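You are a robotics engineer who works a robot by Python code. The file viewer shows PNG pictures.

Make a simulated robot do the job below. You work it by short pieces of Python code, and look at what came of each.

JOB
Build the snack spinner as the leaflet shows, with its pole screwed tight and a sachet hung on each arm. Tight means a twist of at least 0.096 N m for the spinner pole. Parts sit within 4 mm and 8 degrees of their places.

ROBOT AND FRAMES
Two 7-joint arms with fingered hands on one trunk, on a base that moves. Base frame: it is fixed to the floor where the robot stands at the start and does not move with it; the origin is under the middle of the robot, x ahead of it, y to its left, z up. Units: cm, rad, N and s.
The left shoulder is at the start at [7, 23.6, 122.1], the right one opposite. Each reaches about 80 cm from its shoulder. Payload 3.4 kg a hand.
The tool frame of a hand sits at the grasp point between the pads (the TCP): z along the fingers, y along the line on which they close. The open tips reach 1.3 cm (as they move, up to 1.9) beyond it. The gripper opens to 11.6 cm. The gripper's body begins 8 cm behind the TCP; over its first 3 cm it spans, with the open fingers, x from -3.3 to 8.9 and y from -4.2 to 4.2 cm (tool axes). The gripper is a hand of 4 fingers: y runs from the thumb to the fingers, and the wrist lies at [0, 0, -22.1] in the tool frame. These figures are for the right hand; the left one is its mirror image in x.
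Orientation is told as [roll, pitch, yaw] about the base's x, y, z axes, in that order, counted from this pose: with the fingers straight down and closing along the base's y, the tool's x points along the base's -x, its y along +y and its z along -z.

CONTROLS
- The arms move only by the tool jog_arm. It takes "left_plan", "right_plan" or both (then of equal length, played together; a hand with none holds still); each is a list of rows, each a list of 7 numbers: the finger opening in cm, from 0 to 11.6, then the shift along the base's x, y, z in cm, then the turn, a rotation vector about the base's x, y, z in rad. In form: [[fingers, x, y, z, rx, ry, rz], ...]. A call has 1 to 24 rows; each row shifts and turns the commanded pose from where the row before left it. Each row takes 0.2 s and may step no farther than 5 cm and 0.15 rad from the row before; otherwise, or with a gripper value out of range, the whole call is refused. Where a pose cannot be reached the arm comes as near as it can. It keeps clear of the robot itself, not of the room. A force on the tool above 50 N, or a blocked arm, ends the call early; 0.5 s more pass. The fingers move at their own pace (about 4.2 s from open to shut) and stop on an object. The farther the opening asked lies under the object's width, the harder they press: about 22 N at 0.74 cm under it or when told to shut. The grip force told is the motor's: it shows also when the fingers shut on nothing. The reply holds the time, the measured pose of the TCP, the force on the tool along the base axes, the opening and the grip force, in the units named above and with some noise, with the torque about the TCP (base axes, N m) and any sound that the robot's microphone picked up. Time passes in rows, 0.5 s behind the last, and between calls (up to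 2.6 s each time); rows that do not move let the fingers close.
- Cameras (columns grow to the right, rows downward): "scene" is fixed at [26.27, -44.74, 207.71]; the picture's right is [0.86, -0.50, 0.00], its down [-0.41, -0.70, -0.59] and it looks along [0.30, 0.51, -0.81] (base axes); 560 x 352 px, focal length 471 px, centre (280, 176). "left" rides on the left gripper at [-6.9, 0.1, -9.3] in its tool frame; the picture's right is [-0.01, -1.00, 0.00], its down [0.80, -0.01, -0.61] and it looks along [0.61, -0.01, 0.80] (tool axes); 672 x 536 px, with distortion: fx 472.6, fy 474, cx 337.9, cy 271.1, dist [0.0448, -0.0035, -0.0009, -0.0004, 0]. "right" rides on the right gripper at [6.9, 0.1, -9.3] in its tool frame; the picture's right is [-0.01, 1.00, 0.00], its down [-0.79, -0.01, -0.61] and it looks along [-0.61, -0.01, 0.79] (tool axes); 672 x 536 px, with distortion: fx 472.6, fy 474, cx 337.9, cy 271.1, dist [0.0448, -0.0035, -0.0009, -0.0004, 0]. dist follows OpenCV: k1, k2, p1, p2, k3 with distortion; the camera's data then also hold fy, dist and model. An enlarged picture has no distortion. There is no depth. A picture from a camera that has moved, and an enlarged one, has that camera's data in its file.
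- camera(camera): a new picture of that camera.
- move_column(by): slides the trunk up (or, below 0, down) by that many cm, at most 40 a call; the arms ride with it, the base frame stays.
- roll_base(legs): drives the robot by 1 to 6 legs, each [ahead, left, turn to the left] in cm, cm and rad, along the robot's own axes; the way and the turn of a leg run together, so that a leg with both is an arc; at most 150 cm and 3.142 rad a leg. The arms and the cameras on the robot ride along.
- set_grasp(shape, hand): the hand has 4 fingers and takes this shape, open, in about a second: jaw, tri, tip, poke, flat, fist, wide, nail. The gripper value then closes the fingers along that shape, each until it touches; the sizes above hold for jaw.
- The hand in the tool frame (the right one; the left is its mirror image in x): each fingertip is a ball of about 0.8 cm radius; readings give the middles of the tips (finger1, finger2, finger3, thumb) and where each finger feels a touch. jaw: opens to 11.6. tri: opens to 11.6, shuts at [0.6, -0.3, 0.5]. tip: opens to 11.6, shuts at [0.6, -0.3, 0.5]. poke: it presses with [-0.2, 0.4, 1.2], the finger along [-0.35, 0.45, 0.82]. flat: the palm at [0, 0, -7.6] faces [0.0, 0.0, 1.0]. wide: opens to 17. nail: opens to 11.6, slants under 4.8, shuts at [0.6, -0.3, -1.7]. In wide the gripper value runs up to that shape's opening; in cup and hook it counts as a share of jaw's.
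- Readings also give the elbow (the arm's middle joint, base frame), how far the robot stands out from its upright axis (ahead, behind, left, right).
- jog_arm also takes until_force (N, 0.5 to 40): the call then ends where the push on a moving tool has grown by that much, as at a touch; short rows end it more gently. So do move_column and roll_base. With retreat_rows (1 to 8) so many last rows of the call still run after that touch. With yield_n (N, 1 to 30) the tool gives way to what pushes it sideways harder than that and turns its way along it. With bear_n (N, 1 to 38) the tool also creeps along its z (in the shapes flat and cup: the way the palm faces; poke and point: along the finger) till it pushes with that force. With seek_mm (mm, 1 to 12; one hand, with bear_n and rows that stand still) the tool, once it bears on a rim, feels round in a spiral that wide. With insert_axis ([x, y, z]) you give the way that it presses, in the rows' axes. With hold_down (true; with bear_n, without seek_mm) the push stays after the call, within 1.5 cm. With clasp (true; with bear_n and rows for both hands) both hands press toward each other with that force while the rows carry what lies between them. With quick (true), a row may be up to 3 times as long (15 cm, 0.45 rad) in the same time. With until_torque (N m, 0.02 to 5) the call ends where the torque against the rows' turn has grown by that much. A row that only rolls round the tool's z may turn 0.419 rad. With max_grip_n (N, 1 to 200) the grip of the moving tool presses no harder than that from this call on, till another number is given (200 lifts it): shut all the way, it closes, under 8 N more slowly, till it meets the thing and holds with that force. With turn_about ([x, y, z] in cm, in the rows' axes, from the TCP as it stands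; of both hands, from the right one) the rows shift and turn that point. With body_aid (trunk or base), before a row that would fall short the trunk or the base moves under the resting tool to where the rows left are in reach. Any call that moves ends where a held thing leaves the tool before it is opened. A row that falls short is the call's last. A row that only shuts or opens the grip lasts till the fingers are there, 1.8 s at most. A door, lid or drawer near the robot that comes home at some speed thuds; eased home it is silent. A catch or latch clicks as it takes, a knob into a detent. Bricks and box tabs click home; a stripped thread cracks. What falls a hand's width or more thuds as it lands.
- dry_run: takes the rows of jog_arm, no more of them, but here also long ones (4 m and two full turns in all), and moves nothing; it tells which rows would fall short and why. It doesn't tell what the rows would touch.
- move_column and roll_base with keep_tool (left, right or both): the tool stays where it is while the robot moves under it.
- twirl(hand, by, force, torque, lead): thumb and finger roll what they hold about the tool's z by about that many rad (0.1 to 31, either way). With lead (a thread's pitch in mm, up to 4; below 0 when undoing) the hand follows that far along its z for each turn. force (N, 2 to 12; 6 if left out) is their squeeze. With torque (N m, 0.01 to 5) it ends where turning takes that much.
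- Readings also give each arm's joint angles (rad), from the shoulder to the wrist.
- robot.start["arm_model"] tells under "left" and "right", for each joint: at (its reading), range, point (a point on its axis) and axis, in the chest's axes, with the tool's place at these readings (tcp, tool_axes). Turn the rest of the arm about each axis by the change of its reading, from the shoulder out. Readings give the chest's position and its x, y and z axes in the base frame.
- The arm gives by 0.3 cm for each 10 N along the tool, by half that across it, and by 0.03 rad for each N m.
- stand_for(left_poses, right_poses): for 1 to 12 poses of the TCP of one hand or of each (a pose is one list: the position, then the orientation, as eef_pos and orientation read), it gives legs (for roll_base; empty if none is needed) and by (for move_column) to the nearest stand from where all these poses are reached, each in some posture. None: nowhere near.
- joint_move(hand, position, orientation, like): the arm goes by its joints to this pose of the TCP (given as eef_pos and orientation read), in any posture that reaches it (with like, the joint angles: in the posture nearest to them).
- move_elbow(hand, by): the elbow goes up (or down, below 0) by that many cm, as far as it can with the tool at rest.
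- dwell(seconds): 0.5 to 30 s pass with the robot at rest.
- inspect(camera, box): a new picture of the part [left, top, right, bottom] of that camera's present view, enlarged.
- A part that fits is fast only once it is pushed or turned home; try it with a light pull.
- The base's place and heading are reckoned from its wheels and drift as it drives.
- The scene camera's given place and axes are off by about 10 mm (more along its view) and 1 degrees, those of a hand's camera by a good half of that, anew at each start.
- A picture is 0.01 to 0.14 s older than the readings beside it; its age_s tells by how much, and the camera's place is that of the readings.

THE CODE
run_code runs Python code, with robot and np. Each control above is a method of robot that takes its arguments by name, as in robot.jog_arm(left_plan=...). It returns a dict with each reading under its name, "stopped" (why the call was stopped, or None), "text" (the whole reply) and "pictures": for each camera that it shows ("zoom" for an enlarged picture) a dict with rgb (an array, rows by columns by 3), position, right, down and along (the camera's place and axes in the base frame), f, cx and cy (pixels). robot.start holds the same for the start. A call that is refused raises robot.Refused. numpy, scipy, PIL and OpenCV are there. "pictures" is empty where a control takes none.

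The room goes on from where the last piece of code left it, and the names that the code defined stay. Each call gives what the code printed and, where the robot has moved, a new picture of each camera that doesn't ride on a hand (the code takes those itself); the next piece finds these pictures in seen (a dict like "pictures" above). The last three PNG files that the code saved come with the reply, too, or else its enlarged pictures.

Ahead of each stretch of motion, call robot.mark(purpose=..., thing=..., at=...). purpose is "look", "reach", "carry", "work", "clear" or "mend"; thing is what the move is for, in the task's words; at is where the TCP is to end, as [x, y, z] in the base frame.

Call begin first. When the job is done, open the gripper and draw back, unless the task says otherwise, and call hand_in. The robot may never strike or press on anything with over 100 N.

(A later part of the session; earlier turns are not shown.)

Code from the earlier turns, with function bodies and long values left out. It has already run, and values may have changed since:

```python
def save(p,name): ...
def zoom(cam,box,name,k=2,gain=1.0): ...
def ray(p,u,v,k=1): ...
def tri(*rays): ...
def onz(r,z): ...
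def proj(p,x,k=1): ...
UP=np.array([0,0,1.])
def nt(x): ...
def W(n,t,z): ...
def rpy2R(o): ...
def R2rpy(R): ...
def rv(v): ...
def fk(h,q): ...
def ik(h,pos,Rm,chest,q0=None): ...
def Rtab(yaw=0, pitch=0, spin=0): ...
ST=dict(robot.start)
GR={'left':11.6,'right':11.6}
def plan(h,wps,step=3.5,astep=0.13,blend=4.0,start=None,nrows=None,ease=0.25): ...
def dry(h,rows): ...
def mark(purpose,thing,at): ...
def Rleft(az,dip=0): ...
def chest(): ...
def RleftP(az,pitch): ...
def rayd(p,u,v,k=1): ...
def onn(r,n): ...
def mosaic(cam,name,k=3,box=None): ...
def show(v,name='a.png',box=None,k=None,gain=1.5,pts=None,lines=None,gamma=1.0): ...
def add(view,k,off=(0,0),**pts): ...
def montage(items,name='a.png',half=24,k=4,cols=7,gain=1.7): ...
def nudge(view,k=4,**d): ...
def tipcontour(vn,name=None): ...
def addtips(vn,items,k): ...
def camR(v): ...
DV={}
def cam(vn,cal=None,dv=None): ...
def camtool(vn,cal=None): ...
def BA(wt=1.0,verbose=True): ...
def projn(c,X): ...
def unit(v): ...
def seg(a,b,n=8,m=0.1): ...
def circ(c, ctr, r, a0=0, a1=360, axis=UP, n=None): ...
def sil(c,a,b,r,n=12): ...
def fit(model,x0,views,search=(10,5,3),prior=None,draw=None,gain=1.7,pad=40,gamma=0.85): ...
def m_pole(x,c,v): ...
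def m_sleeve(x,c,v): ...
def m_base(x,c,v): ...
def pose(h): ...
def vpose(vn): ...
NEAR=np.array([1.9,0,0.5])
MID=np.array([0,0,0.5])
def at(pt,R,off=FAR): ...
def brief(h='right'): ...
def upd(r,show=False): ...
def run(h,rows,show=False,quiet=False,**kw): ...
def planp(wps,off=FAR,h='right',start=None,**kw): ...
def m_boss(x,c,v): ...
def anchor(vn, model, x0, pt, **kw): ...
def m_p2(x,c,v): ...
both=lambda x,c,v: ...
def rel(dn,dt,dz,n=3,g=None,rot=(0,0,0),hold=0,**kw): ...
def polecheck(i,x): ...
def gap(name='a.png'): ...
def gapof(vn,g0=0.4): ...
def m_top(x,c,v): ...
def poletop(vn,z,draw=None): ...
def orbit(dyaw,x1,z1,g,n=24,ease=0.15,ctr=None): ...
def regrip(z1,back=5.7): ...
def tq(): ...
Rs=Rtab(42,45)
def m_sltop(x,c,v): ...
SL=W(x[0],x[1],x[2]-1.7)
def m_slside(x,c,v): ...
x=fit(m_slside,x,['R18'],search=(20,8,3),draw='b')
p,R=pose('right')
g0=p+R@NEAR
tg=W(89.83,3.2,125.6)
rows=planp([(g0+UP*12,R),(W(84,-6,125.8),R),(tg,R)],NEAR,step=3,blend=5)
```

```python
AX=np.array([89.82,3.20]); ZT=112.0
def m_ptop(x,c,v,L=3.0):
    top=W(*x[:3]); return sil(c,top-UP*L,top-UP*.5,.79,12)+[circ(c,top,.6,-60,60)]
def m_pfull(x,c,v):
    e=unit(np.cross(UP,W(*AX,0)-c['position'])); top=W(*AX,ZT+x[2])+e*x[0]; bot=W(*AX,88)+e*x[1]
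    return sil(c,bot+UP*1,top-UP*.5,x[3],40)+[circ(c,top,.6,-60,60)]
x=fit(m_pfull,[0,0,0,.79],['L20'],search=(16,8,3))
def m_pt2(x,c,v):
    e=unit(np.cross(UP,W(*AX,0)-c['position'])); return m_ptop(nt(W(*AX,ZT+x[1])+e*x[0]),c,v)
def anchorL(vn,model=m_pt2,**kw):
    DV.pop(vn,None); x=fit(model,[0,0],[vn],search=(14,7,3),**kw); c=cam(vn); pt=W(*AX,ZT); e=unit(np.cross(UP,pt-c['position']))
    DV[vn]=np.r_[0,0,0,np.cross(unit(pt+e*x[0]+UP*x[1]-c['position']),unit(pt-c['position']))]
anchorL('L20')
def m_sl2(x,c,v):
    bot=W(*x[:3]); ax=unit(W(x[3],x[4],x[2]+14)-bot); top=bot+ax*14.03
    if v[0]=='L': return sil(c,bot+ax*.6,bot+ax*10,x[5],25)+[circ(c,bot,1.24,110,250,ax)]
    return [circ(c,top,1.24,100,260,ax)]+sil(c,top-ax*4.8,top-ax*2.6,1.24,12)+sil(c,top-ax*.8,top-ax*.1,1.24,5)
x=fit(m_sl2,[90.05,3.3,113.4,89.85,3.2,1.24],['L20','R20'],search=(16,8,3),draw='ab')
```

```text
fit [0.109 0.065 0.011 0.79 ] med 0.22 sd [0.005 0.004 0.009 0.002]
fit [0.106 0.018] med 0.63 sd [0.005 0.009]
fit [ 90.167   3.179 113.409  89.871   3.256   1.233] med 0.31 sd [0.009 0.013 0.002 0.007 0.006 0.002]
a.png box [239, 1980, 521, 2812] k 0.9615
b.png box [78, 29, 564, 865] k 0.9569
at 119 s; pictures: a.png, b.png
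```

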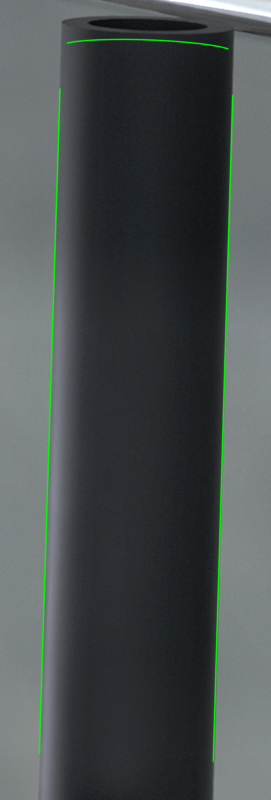

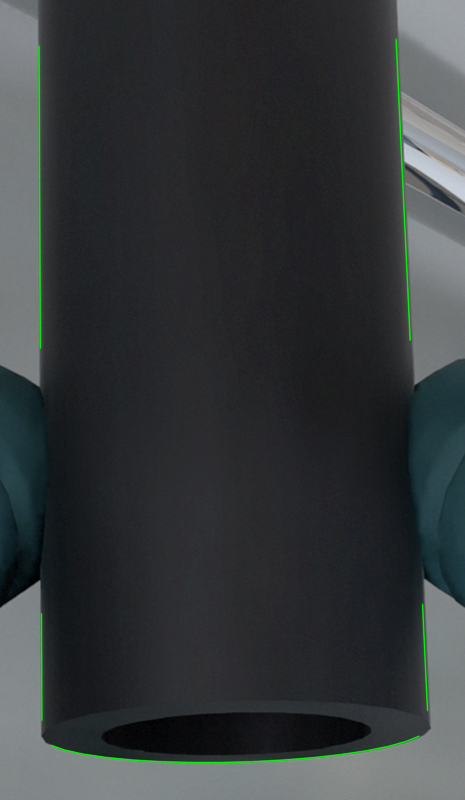

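```python
def carry_to(vn,pt_now,pt_goal,rot=np.zeros(3),n=3,**kw):
    # move the held point to the goal, turning by rot about it
    p,R=vpose(vn); pn=pt_goal+rv(rot)@(p-pt_now); d=(pn-p)/n
    return run('right',[[GR['right'],*d,*(np.array(rot)/n)]]*n,**kw)
bot=W(*x[:3]); ax=unit(W(x[3],x[4],x[2]+14)-bot)
r=carry_to('R20',bot,W(*AX,112.45),np.cross(ax,UP))
mosaic('right','R21',3,[224,0,448,330]);mosaic('left','L21',6,[290,260,402,536]); anchorL('L21')
x=fit(m_sl2,[*AX,112.3,*AX,1.235],['L21','R21'],search=(16,8,3),draw='a'); show('L21','b.png',[150,100,600,600],k=1.5)
```

```text
right t 120.5 nt [ 90.54   3.87 126.42] rpy [0.024, -0.769, 0.981] F [1.0, -0.2, 0.3] mean None Tq [-0.01, 0.05, 0.03] w 1.51 gf 7.4 q [1.185, 0.949, -0.897, 1.67, -1.655, 1.175, 1.44] 
   tips [[1.85, 1.81, 0.48], [-1.88, 0.55, 0.22], [-1.91, -0.7, 0.14], [1.81, -1.69, 0.5]] touch [[1.8, 1.29, 0.52], None, None, [1.91, -1.21, 0.47]]
fit [ 0.152 -0.024] med 0.5 sd [0.005 0.008]
fit [ 89.837   3.107 112.318  89.803   3.114   1.234] med 0.34 sd [0.007 0.011 0.002 0.006 0.006 0.002]
a.png box [231, 340, 503, 1165] k 0.9697
b.png box [150, 100, 600, 600] k 1.5
at 120 s; pictures: scene, a.png, b.png
```

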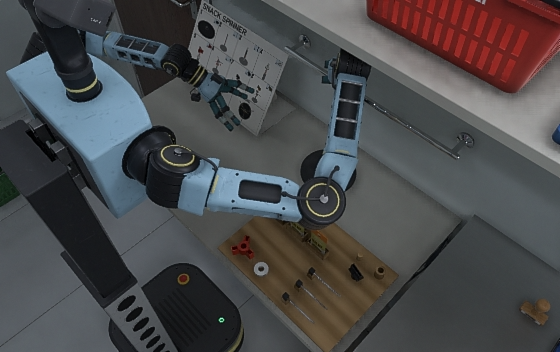

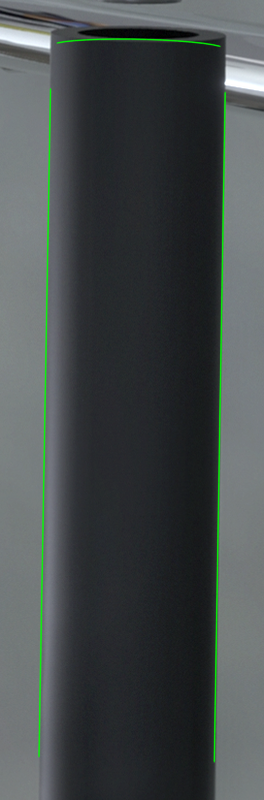

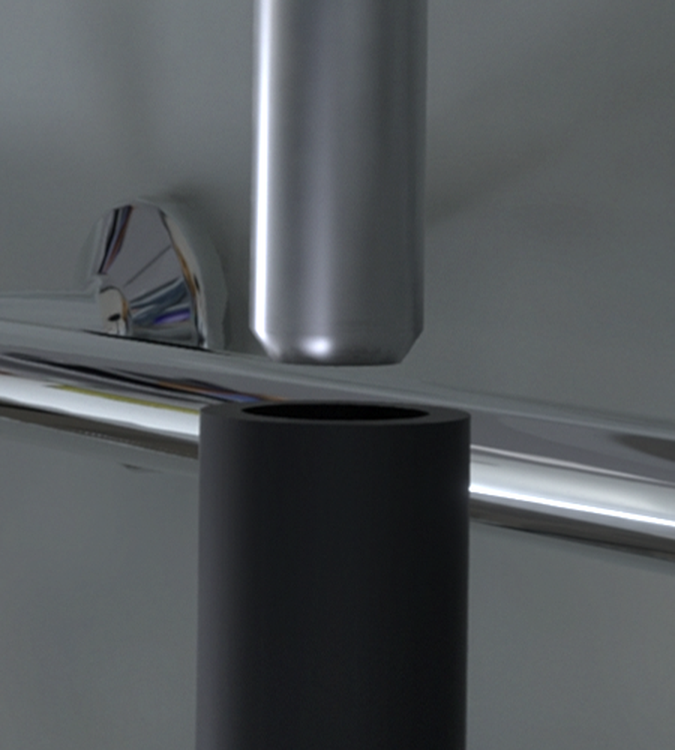

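```python
g=GR['right']
rows=[[g,*W(0,.04,-.25),0,0,0]]*2+[[g,0,0,-.3,0,0,0]]*3+[[g,0,0,-.6,0,0,0]]+[[g,0,0,-2,0,0,0]]*11+[[g,0,0,-.2,0,0,0]]*6
r=run('right',rows,until_force=3.5)
mosaic('left','L22',3,[230,0,454,400]); show('L22')
```

```text
STOPPED: stopped in row 22 (right hand): the force on the tool changed by as much as was asked; the commanded pose now lies on the row's line, as far along as the tool got
>> stopped in row 22 (right hand): the force on the tool changed by as much as was asked; the commanded pose now lies on the row's line, as far along as the tool got
right t 132.1 nt [ 90.48   3.83 102.04] rpy [0.022, -0.769, 0.981] F [0.1, -0.1, 1.1] mean None Tq [-0.04, 0.0, -0.02] w 1.51 gf 6.7 q [0.77, 0.855, -1.025, 1.464, -1.772, 0.682, 1.187] 
   tips [[1.85, 1.81, 0.48], [-1.88, 0.55, 0.22], [-1.91, -0.7, 0.14], [1.98, -1.7, 0.52]] touch [[1.87, 1.31, 0.53], None, None, [2.04, -1.14, 0.38]]
a.png box [0, 0, 672, 1200] k 0.8933
at 132 s; pictures: scene, a.png
```

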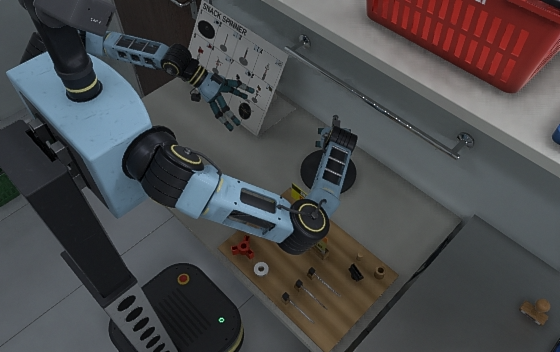

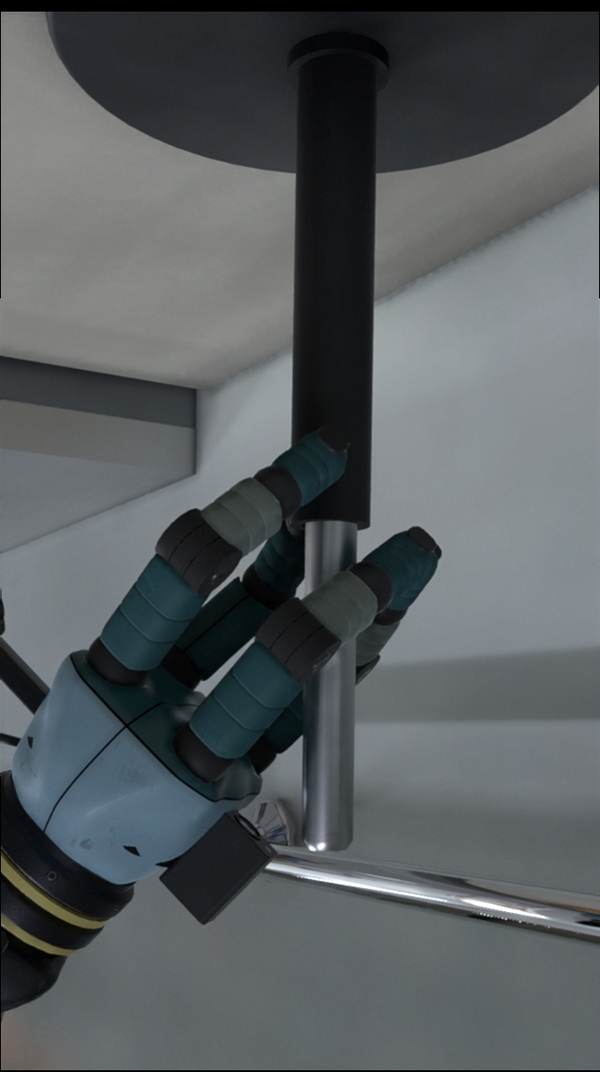

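```python
ZB=86.6
def m_wash(x,c,v):
    top=W(x[0],x[1],ZB+x[2]); bot=W(x[0],x[1],ZB)
    return [circ(c,top,x[3]),circ(c,top,x[4]),circ(c,bot,x[3],-60,60),circ(c,bot,x[4],130,230)]
w0=nt(onz(ray(cam('S1'),447.5/.8171,664/.8171+800),87.5)); print(w0)
xw=fit(m_wash,[w0[0],w0[1],.9,2.0,.87],['S1'],search=(4,3,2),draw='a',gain=1.2)
def dirn(a): return W(np.cos(a),np.sin(a),0)
def m_hub(x,c,v):
    # n,t,ang,ztop,R,r,rin,rout,hw,zsock,zbot
    top=W(x[0],x[1],x[3]); L=[circ(c,top,x[5])]
    for k in range(3):
        a=x[2]+k*2*np.pi/3; u=dirn(a); w=np.cross(UP,u); o=W(x[0],x[1],x[9]); ob=W(x[0],x[1],x[10])
        L.append(np.array([top+x[4]*dirn(a+b) for b in np.radians(np.linspace(38,82,6))]))
        for (p,q,nr) in ((u*x[6]+w*x[8],u*x[7]+w*x[8],w),(u*x[7]+w*x[8],u*x[7]-w*x[8],u),(u*x[7]-w*x[8],u*x[6]-w*x[8],-w)):
            L.append(seg(o+p,o+q,6,.15))
            if (c['position']-ob-p)@nr>0.1*np.linalg.norm(c['position']-ob): L.append(seg(ob+p,ob+q,6,.15))
    return L
h0=nt(onz(ray(cam('S1'),361.5/.8171,551/.8171+800),89.3)); s0=nt(onz(ray(cam('S1'),391/.8171,580/.8171+800),89.3)); print(h0,s0,np.hypot(*(s0-h0)[:2]))
xh=fit(m_hub,[h0[0],h0[1],np.arctan2(*(s0-h0)[1::-1]),89.3,1.55,.85,1.55,3.2,.82,89.3,ZB],['S1'],search=(5,3,2),draw='b',prior=[1]*10+[.001],gain=1.4)
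```

```text
[50.855 -6.248 87.5  ]
fit [50.852 -6.223  0.884  2.011  0.857] med 0.01 sd [0.011 0.012 0.036 0.008 0.008]
a.png box [463, 1532, 630, 1701] k 4
[51.751  1.68  89.3  ] [51.668 -0.878 89.3  ] 2.5593268137280614
fit [51.569  1.503 -1.601 89.604  1.567  0.857  1.543  3.278  0.595 89.656 86.6  ] med 0.1 sd [0.016 0.019 0.005 0.048 0.013 0.008 0.999 0.014 0.012 0.051 0.001]
b.png box [330, 1374, 538, 1596] k 3.6036
at 132 s; pictures: a.png, b.png
```

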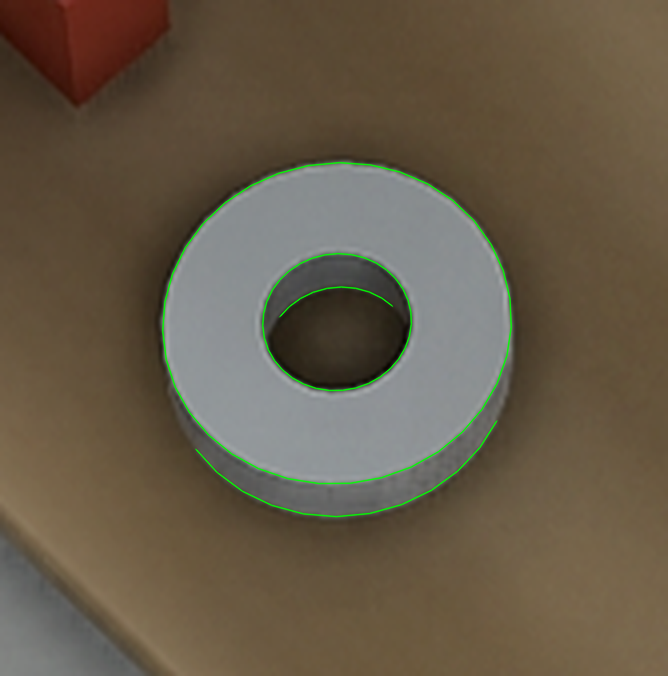

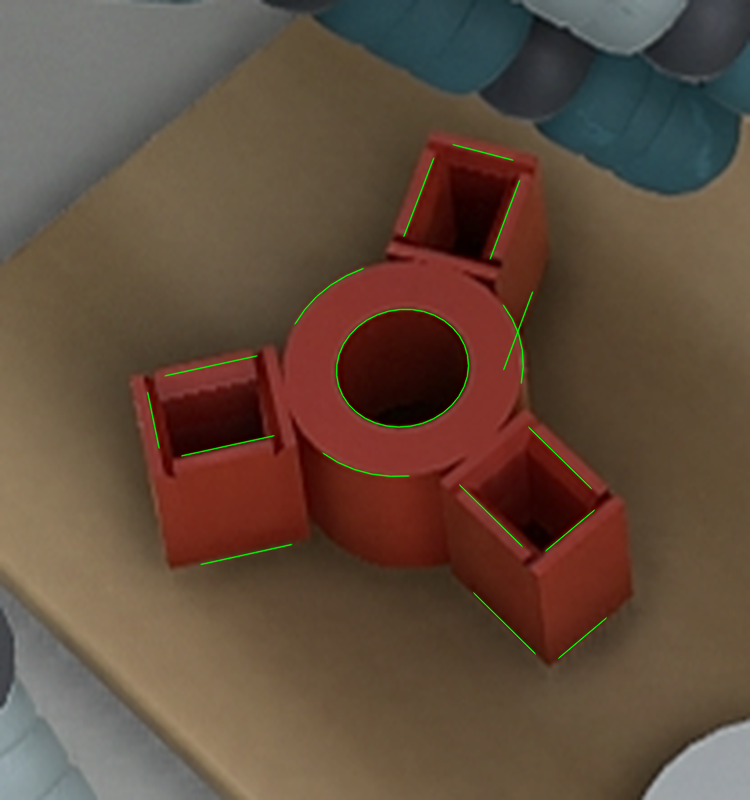

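```python
p,R=pose('right'); m0=p+R@MID
back=-dirn(np.radians(42))
mark('clear','sleeve',p+back*7+UP*3)
run('right',[[4.6,0,0,0,0,0,0]])
tp=np.array(ST['right_fingertips']); assert not ST.get('right_touch') and np.abs(tp[:,1]).min()>2.4
Rw=Rtab(58); WS=W(50.85,-6.22,0)
mark('reach','washer',WS+UP*87.9)
rows=planp([(m0+back*8+UP*3,R),(W(60,-5,104),Rtab(54,12)),(WS+UP*91,Rw,4.4)],MID,blend=5); print(len(rows)); dry('right',rows)
r=run('right',rows)
mosaic('right','R23'); show('R23')
```

```text
right t 133.4 nt [ 90.47   3.84 102.02] rpy [0.024, -0.769, 0.981] F [0.6, 0.4, 0.2] mean [0.1, -0.09, 0.43] Tq [-0.03, 0.01, 0.01] w 4.57 gf 0.1 q [0.768, 0.855, -1.025, 1.464, -1.77, 0.681, 1.185] 
   tips [[1.94, 3.07, 0.52], [-1.92, 3.06, 0.51], [-1.91, -3.14, 0.41], [1.78, -3.13, 0.47]] touch None
19
every row is in reach
right fingertips at the last pose, as now bent (base frame): [[47.2, 6.2, 91.0], [48.4, 9.8, 91.1], [54.2, 8.0, 91.1], [53.2, 4.5, 91.0]]
right t 138.3 nt [50.97 -6.21 91.44] rpy [0.001, -0.005, 1.277] F [0.1, 0.5, 0.0] mean None Tq [0.0, 0.01, -0.04] w 4.44 gf 0.1 q [0.246, 1.508, -1.276, 2.337, -2.463, 0.953, 1.663] 
   tips [[1.94, 3.07, 0.52], [-1.92, 3.06, 0.51], [-1.88, -2.98, 0.4], [1.83, -2.96, 0.5]] touch None
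a.png box [0, 0, 2016, 1608] k 0.6667
at 138 s; pictures: scene, a.png
```

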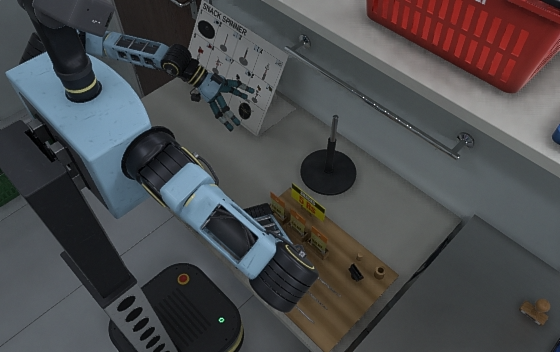

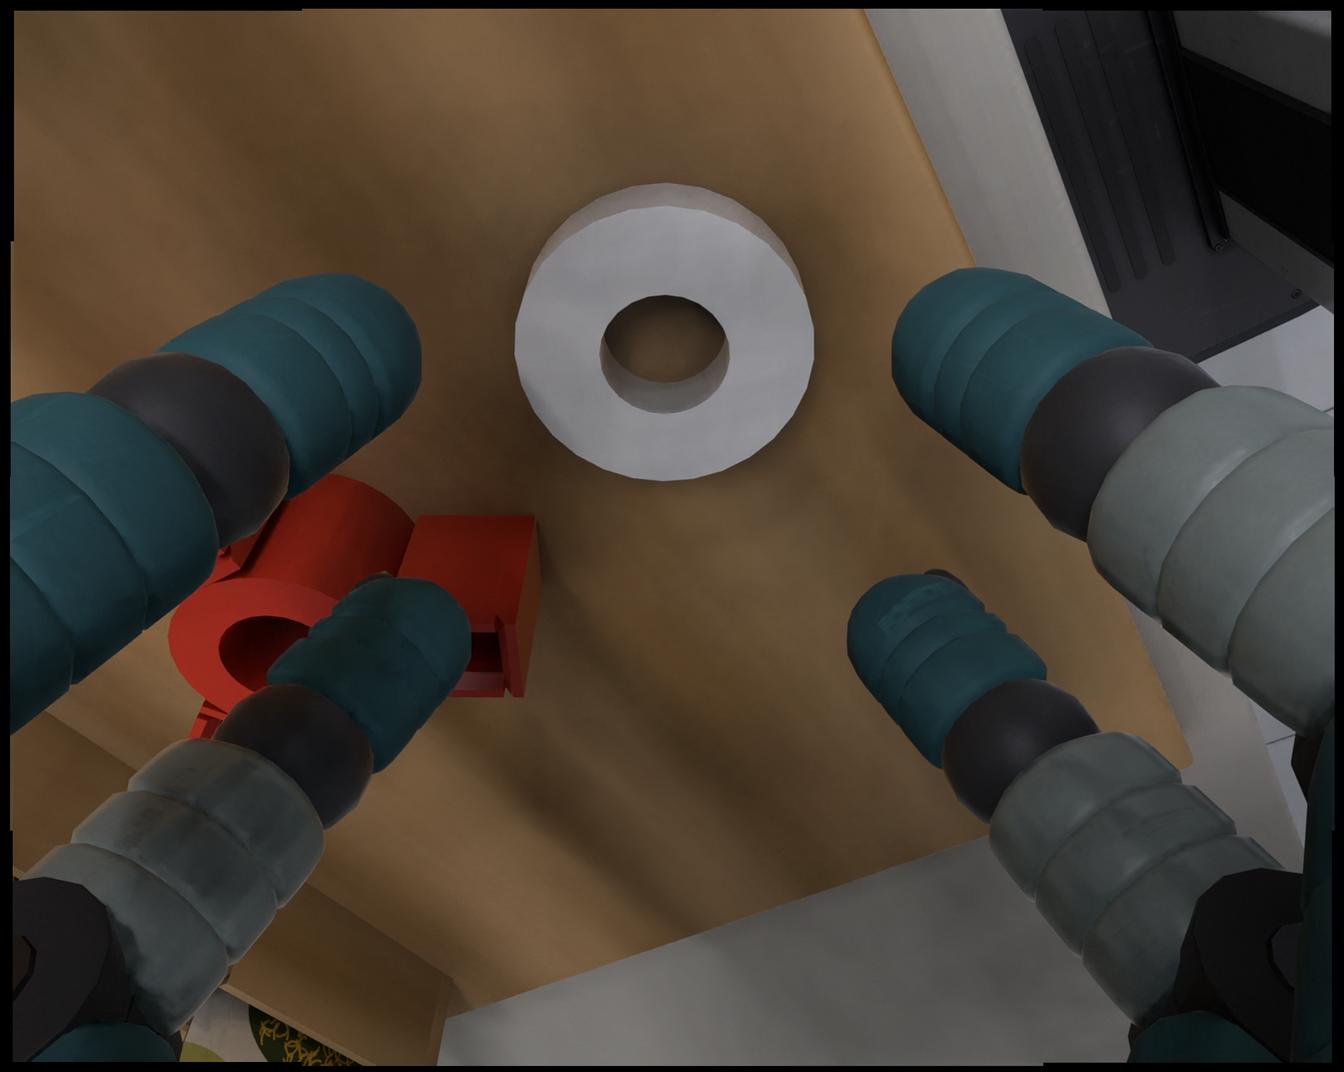

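```python
def m_wash2(x,c,v):
    top=W(*x[:3]); bot=top-UP*x[3]
    return [circ(c,top,2.0),circ(c,top,x[4]),circ(c,bot,2.0,-50,50),circ(c,bot,x[4],130,230)]
xw=fit(m_wash2,[50.95,-6.2,87.5,.9,.86],['R23'],search=(20,8,3),draw='a')
c=cam('R23'); print(nt(onz(ray(c,275,652,2/3),89.6)),nt(onz(ray(c,537,516,2/3),86.6)),nt(onz(ray(c,417,516,2/3),86.6)),nt(onz(ray(c,522,696,2/3),89.6)))
mosaic('scene','S23',6,[210,100,440,352]); show('S23','b.png')
p=robot.camera(camera='left')['pictures']['left']; save(p,'c.png')
```

```text
fit [50.849 -6.366 87.675  0.907  0.869] med 0.22 sd [0.003 0.005 0.011 0.009 0.002]
a.png box [732, 235, 1261, 760] k 1.5238
[57.416 -6.28  89.6  ] [54.473 -4.626 86.6  ] [56.139 -5.689 86.6  ] [55.044 -3.698 89.6  ]
b.png box [0, 0, 1380, 1512] k 0.709
at 138 s; pictures: a.png, b.png, c.png
```

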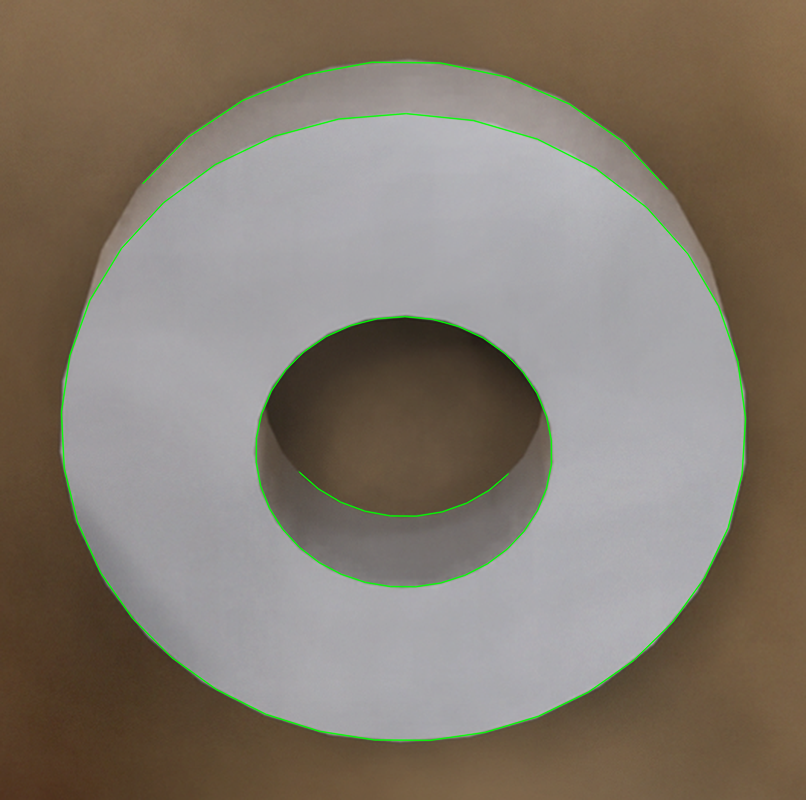

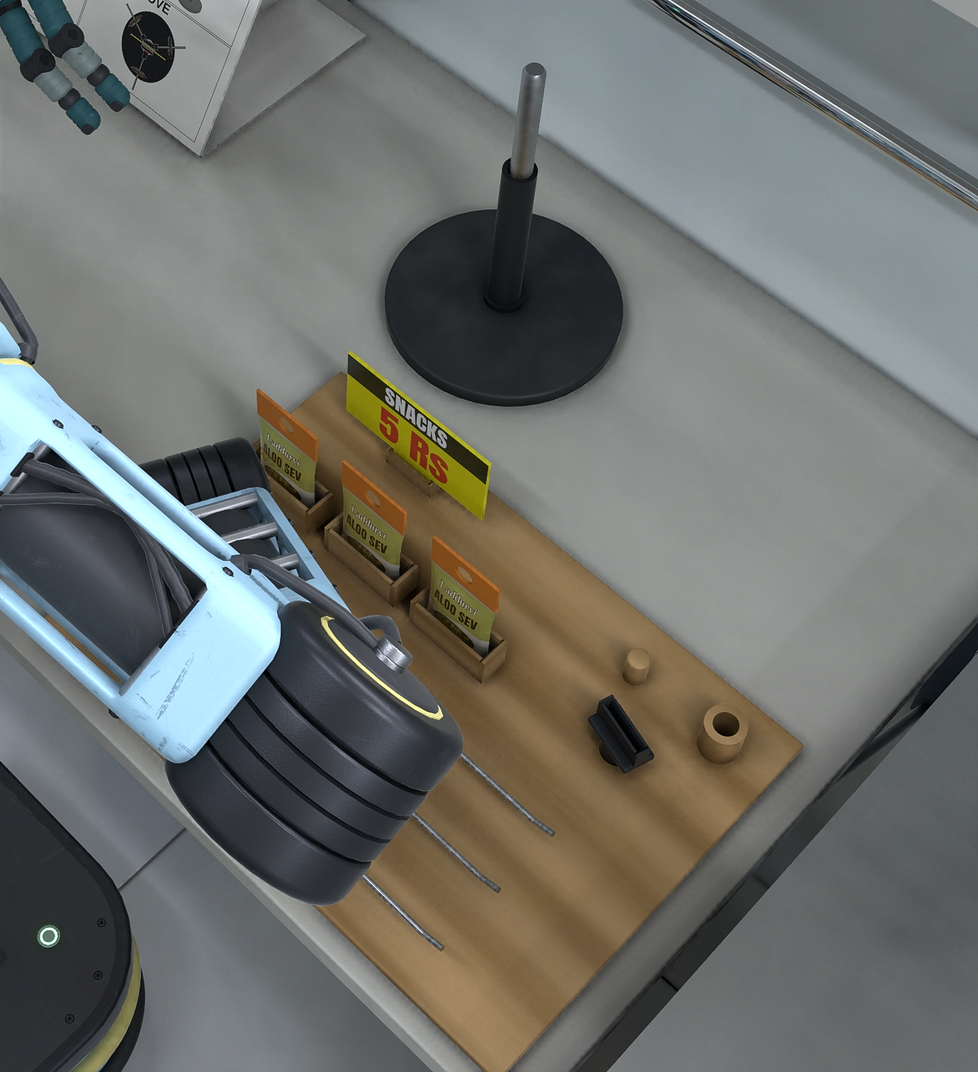

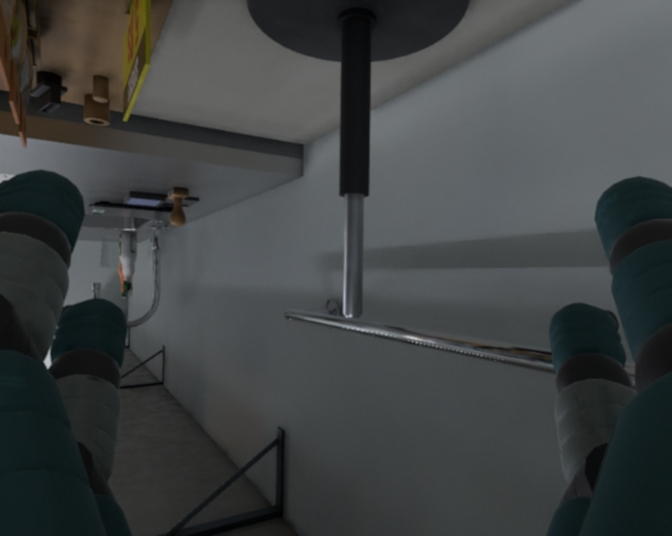

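```python
WS=W(xw[0],xw[1],0); Rw=Rtab(30)
r=run('right',planp([(WS+UP*90.2,Rtab(36),4.0),(WS+UP*88.1,Rw,3.9)],MID,step=1.2,blend=0))
mosaic('right','R24',3,[224,100,448,400]); x=fit(m_wash2,xw,['R24'],search=(20,8,3),draw='a')
p,R=vpose('R24'); d=nt(W(*x[:3])-(p+R@MID)); print(d)
rows=[[3.9,*W(d[0]/2,d[1]/2,-.15),0,0,0]]*2+[[3.9,0,0,-.1,0,0,0]]*8
r=run('right',rows,until_force=2.0)
```

```text
right t 140.0 nt [50.73 -6.36 88.72] rpy [0.001, 0.004, 0.784] F [-0.7, 0.3, 1.7] mean None Tq [0.03, -0.04, -0.02] w 3.88 gf 0.0 q [0.195, 1.428, -1.269, 2.241, -2.508, 0.935, 2.152] 
   tips [[1.94, 2.68, 0.54], [-1.9, 2.75, 0.4], [-1.89, -2.64, 0.37], [1.73, -2.69, 0.38]] touch None
fit [50.802 -6.367 87.649  0.9    0.869] med 0.21 sd [0.004 0.003 0.007 0.006 0.002]
a.png box [3, 83, 624, 667] k 1.3699
[-0.023 -0.01  -0.507]
STOPPED: stopped in row 7 (right hand): the force on the tool changed by as much as was asked; the commanded pose now lies on the row's line, as far along as the tool got
>> stopped in row 7 (right hand): the force on the tool changed by as much as was asked; the commanded pose now lies on the row's line, as far along as the tool got
right t 141.9 nt [50.62 -6.27 88.14] rpy [0.002, 0.001, 0.783] F [-0.1, -0.5, 0.7] mean None Tq [-0.01, 0.01, -0.02] w 4.0 gf 0.1 q [0.192, 1.412, -1.271, 2.222, -2.517, 0.93, 2.152] 
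   tips [[1.91, 2.84, 0.39], [-1.9, 2.75, 0.4], [-1.88, -2.75, 0.43], [1.73, -2.69, 0.38]] touch [None, [-1.98, 2.98, 1.28], None, [2.09, -3.03, 1.32]]
at 142 s; pictures: scene, a.png
```

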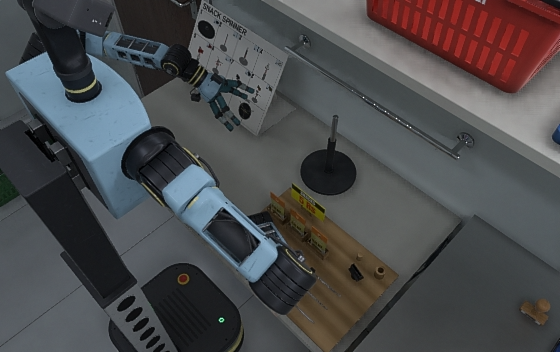

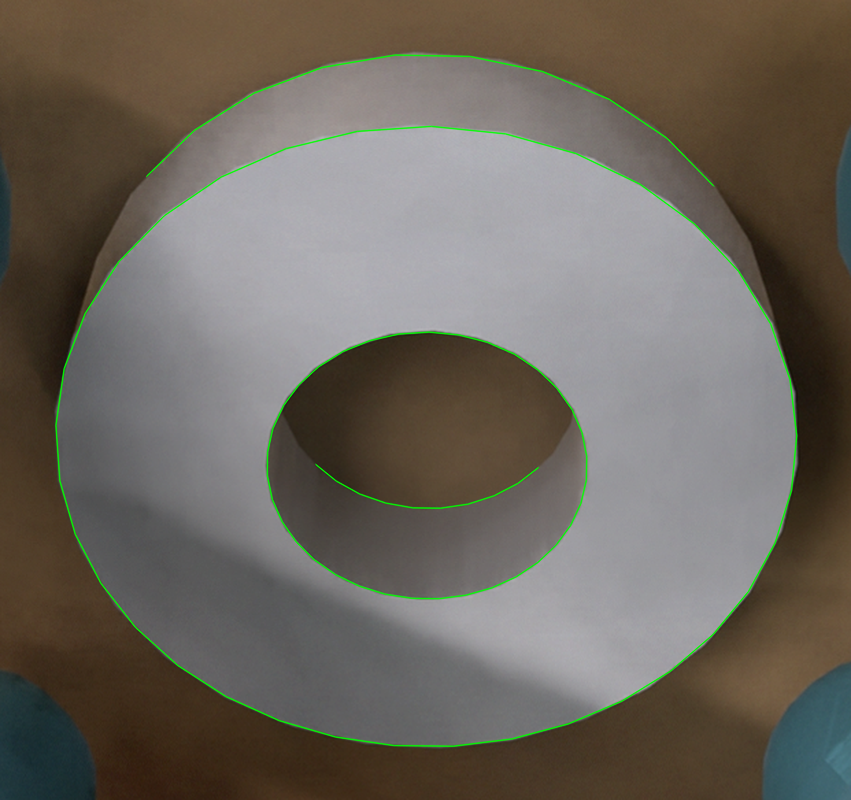

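```python
r=run('right',[[1.2,0,0,0,0,0,0]]*3,max_grip_n=7)
mosaic('right','R25',3,[150,100,520,400]); show('R25')
```

```text
right t 143.0 nt [50.76 -6.49 88.25] rpy [-0.001, 0.002, 0.785] F [-0.5, -0.2, 0.4] mean [-0.22, 0.48, 1.62] Tq [0.0, -0.01, 0.01] w 2.26 gf 7.8 q [0.19, 1.415, -1.272, 2.224, -2.519, 0.927, 2.152] 
   tips [[1.86, 1.63, 0.41], [-1.97, 1.78, 0.4], [-1.91, -1.72, 0.36], [1.86, -1.66, 0.46]] touch [[1.5, 1.21, 0.44], [-1.63, 1.25, 0.46], [-1.53, -1.32, 0.44], [1.52, -1.3, 0.38]]
a.png box [0, 0, 1110, 900] k 1.1911
at 143 s; pictures: scene, a.png
```

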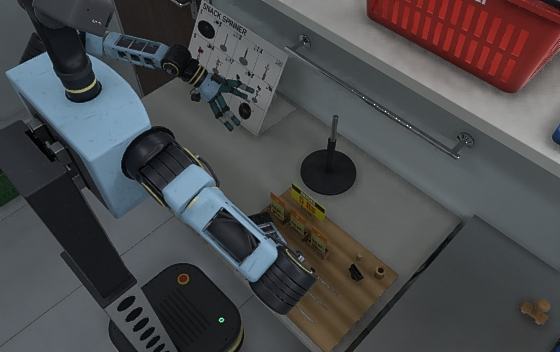

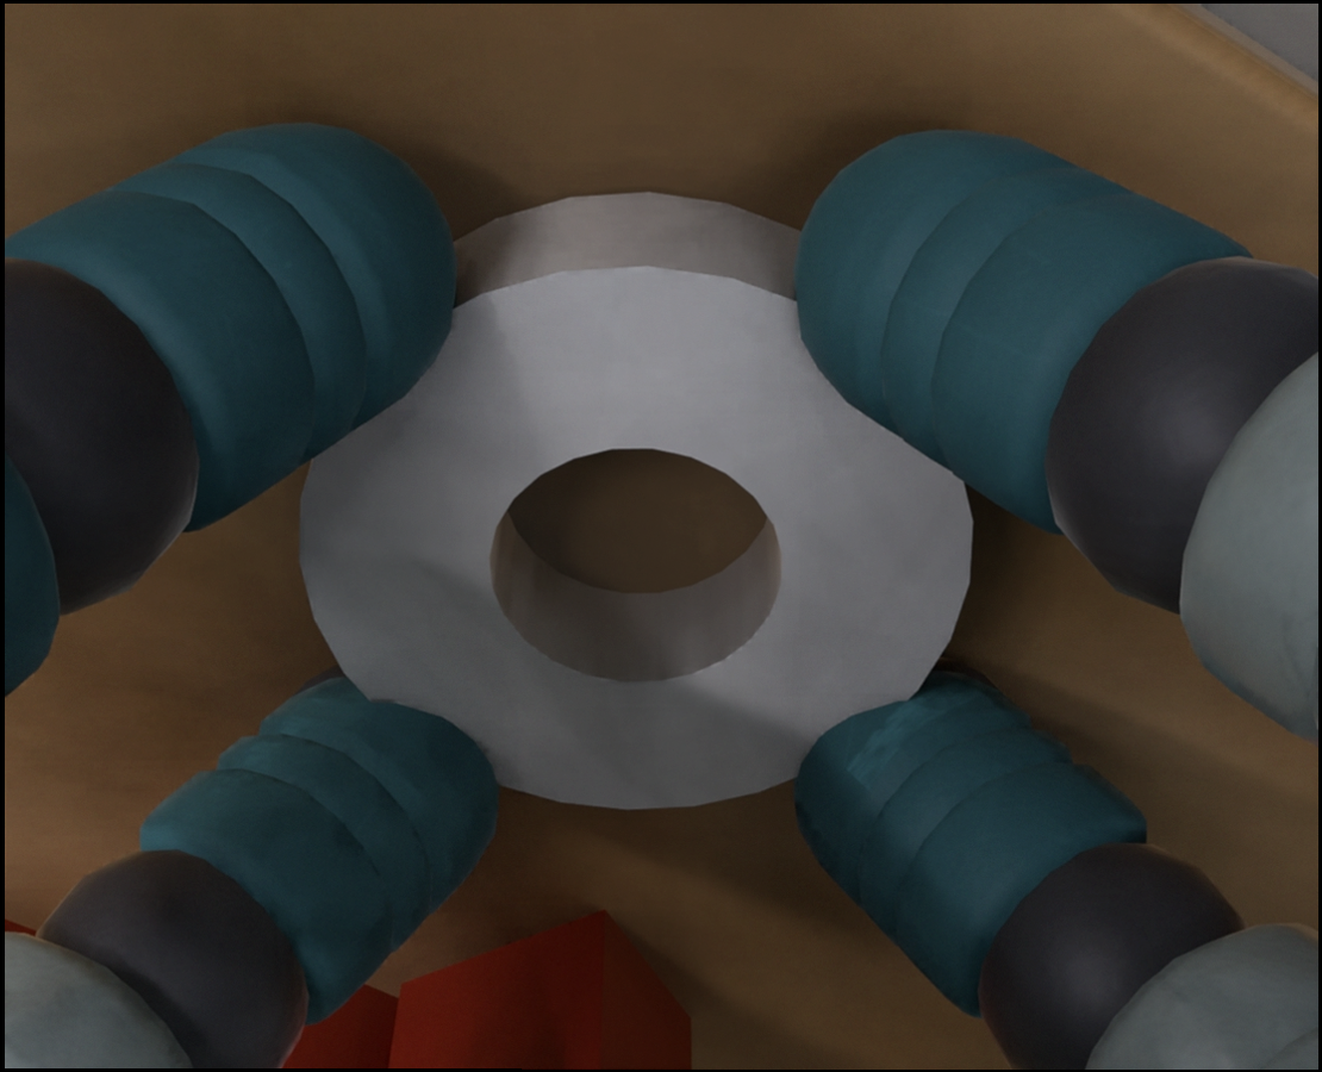

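```python
mark('carry','washer',W(*AX,104.8))
p,R=pose('right')
r=run('right',plan('right',[(p+UP*4,R)],step=1.2))
mosaic('right','R26',3,[150,100,520,536]); show('R26')
def m_wash3(x,c,v):
    top=W(*x[:3]); ax=unit(W(x[3],x[4],1)); bot=top-ax*.9
    if v[0]=='L': return sil(c,bot+ax*.1,top-ax*.1,2.0,4)+[circ(c,bot,2.0,-20,20,ax),circ(c,bot,2.0,160,200,ax)]
    return [circ(c,top,2.0,a-15,a+15,ax) for a in(0,90,180,270)]+[circ(c,top,.869,axis=ax),circ(c,bot,2.0,-20,20,ax),circ(c,bot,.869,130,230,ax)]
for vn,z in(('R25',87.65),('R26',91.65)):
    x=fit(m_wash3,[50.8,-6.4,z,0,0],[vn],search=(20,8,3)); p,R=vpose(vn); WT=R.T@(W(*x[:3])-p); print('in tool',WT)
```

```text
right t 144.4 nt [50.75 -6.36 92.02] rpy [-0.001, 0.002, 0.785] F [-0.4, -0.2, -0.4] mean None Tq [0.02, 0.03, -0.01] w 2.26 gf 6.9 q [0.213, 1.525, -1.236, 2.358, -2.454, 0.963, 2.157] 
   tips [[1.86, 1.63, 0.41], [-1.97, 1.78, 0.4], [-1.91, -1.72, 0.36], [1.86, -1.66, 0.46]] touch [[1.52, 1.22, 0.31], [-1.62, 1.28, 0.4], [-1.49, -1.28, 0.44], [1.49, -1.33, 0.43]]
a.png box [0, 0, 1110, 1308] k 0.8196
fit [50.827 -6.487 87.682  0.024  0.008] med 0.23 sd [0.005 0.003 0.009 0.003 0.003]
in tool [-0.01  -0.013  0.397]
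fit [50.749 -6.396 91.652  0.027  0.002] med 0.26 sd [0.006 0.004 0.011 0.003 0.003]
in tool [-0.015 -0.016  0.408]
at 144 s; pictures: scene, a.png
```

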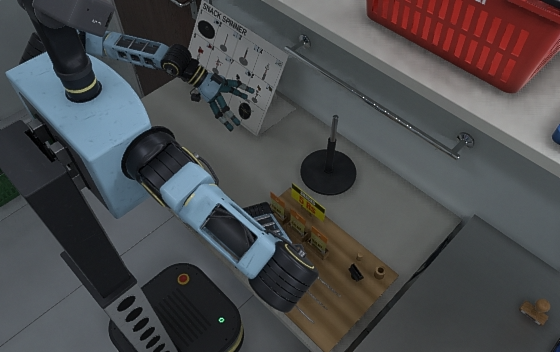

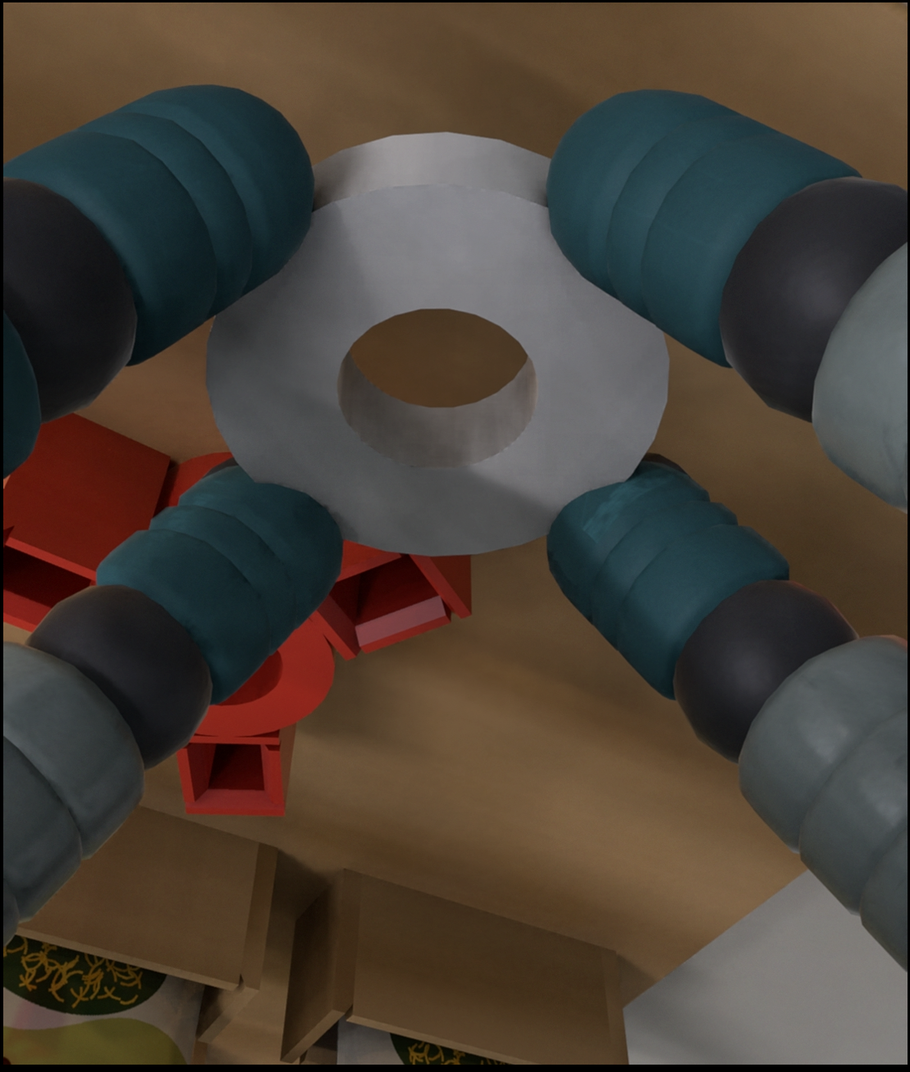

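```python
rows=planp([(W(57,-6,101.5),Rw),(W(82,1.3,114),Rw),(W(*AX,113.8),Rw)],WT,blend=6); print(len(rows)); dry('right',rows)
r=run('right',rows)
mosaic('right','R27',3,[150,0,520,400]);mosaic('left','L27',6,[290,260,402,400]); anchorL('L27')
x=fit(m_wash3,[*AX,113.8,0,0],['R27'],search=(20,8,3))
xl=fit(m_wash3,x,['L27'],search=(14,8,3),prior=[.2,.2,.2,.02,.02],draw='b')
def m_psil(x,c,v): return sil(c,W(x[0],x[1],106),W(x[0],x[1],108.3),.798,15)
xq=fit(m_psil,AX,['R27'],search=(20,8,3))
c=cam('R27'); show('R27',lines=[projn(c,l) for l in m_psil(xq,c,'R')+m_wash3(x,c,'R')])
```

```text
19
every row is in reach
right fingertips at the last pose, as now bent (base frame): [[83.4, 26.1, 113.9], [85.9, 28.9, 113.9], [88.4, 26.4, 113.9], [85.7, 23.7, 113.9]]
right t 149.2 nt [ 89.73   3.18 114.31] rpy [-0.001, 0.003, 0.785] F [0.4, -0.3, -0.8] mean None Tq [-0.02, 0.02, -0.02] w 2.29 gf 6.7 q [1.318, 0.454, -1.103, 1.068, -1.946, 1.761, 1.567] 
   tips [[1.89, 1.67, 0.39], [-1.97, 1.78, 0.4], [-1.93, -1.74, 0.26], [1.83, -1.86, 0.47]] touch [[1.4, 1.14, 0.4], [-1.45, 1.27, 0.41], [-1.48, -1.29, 0.43], [1.46, -1.2, 0.38]]
fit [0.174 0.114] med 0.61 sd [0.005 0.009]
fit [ 89.915   3.202 113.748  -0.005   0.001] med 0.24 sd [0.006 0.004 0.01  0.003 0.004]
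fit [ 89.954   3.239 113.653   0.003  -0.032] med 0.19 sd [0.11  0.179 0.029 0.017 0.012]
b.png box [195, 363, 568, 527] k 2.4129
fit [89.844  3.198] med 0.02 sd [0.013 0.007]
a.png box [0, 0, 1110, 1200] k 0.8933
at 149 s; pictures: scene, b.png, a.png
```

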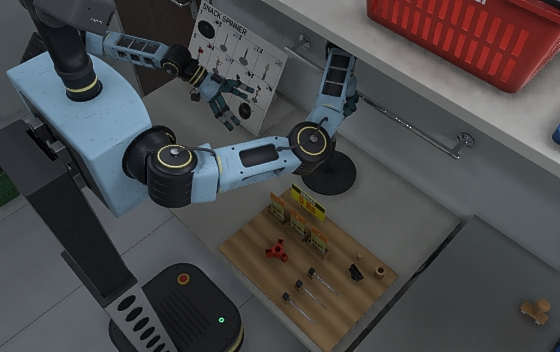

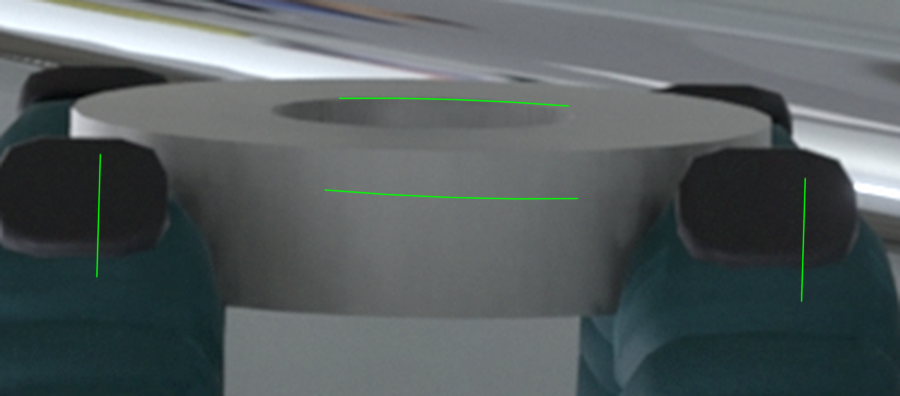

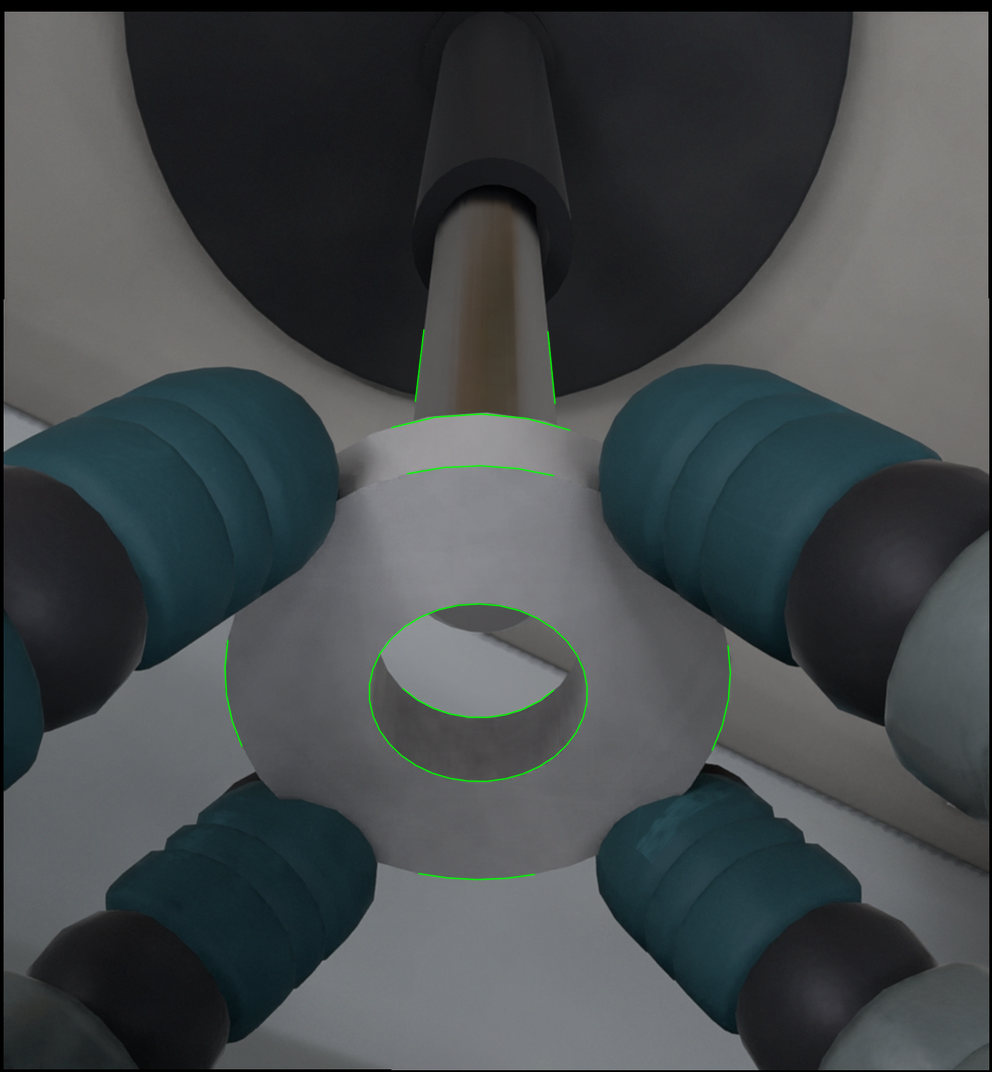

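```python
g=GR['right']; p,R=pose('right'); rest=p[2]-104.85-2.0
rows=[[g,*W(-.02,0,-.3),0,0,0]]*2+[[g,0,0,-.25,0,0,0]]*4+[[g,0,0,-.4,0,0,0]]+[[g,0,0,-(rest-.6)/6,0,0,0]]*6+[[g,0,0,-.2,0,0,0]]*3
r=run('right',rows,until_force=3.0)
z=zoom('left',[250,170,460,338],'a.png',2,1.8)
```

```text
right t 154.6 nt [ 89.74   3.05 104.91] rpy [-0.001, 0.003, 0.785] F [0.2, -0.2, -0.6] mean None Tq [-0.01, -0.02, -0.04] w 2.27 gf 7.0 q [1.183, 0.424, -1.157, 0.988, -1.997, 1.573, 1.531] 
   tips [[1.87, 1.62, 0.42], [-1.97, 1.78, 0.4], [-1.89, -1.82, 0.36], [1.83, -1.86, 0.47]] touch [[1.54, 1.1, 0.45], [-1.58, 1.18, 0.44], [-1.48, -1.34, 0.47], [1.51, -1.33, 0.36]]
at 155 s; pictures: scene, a.png
```

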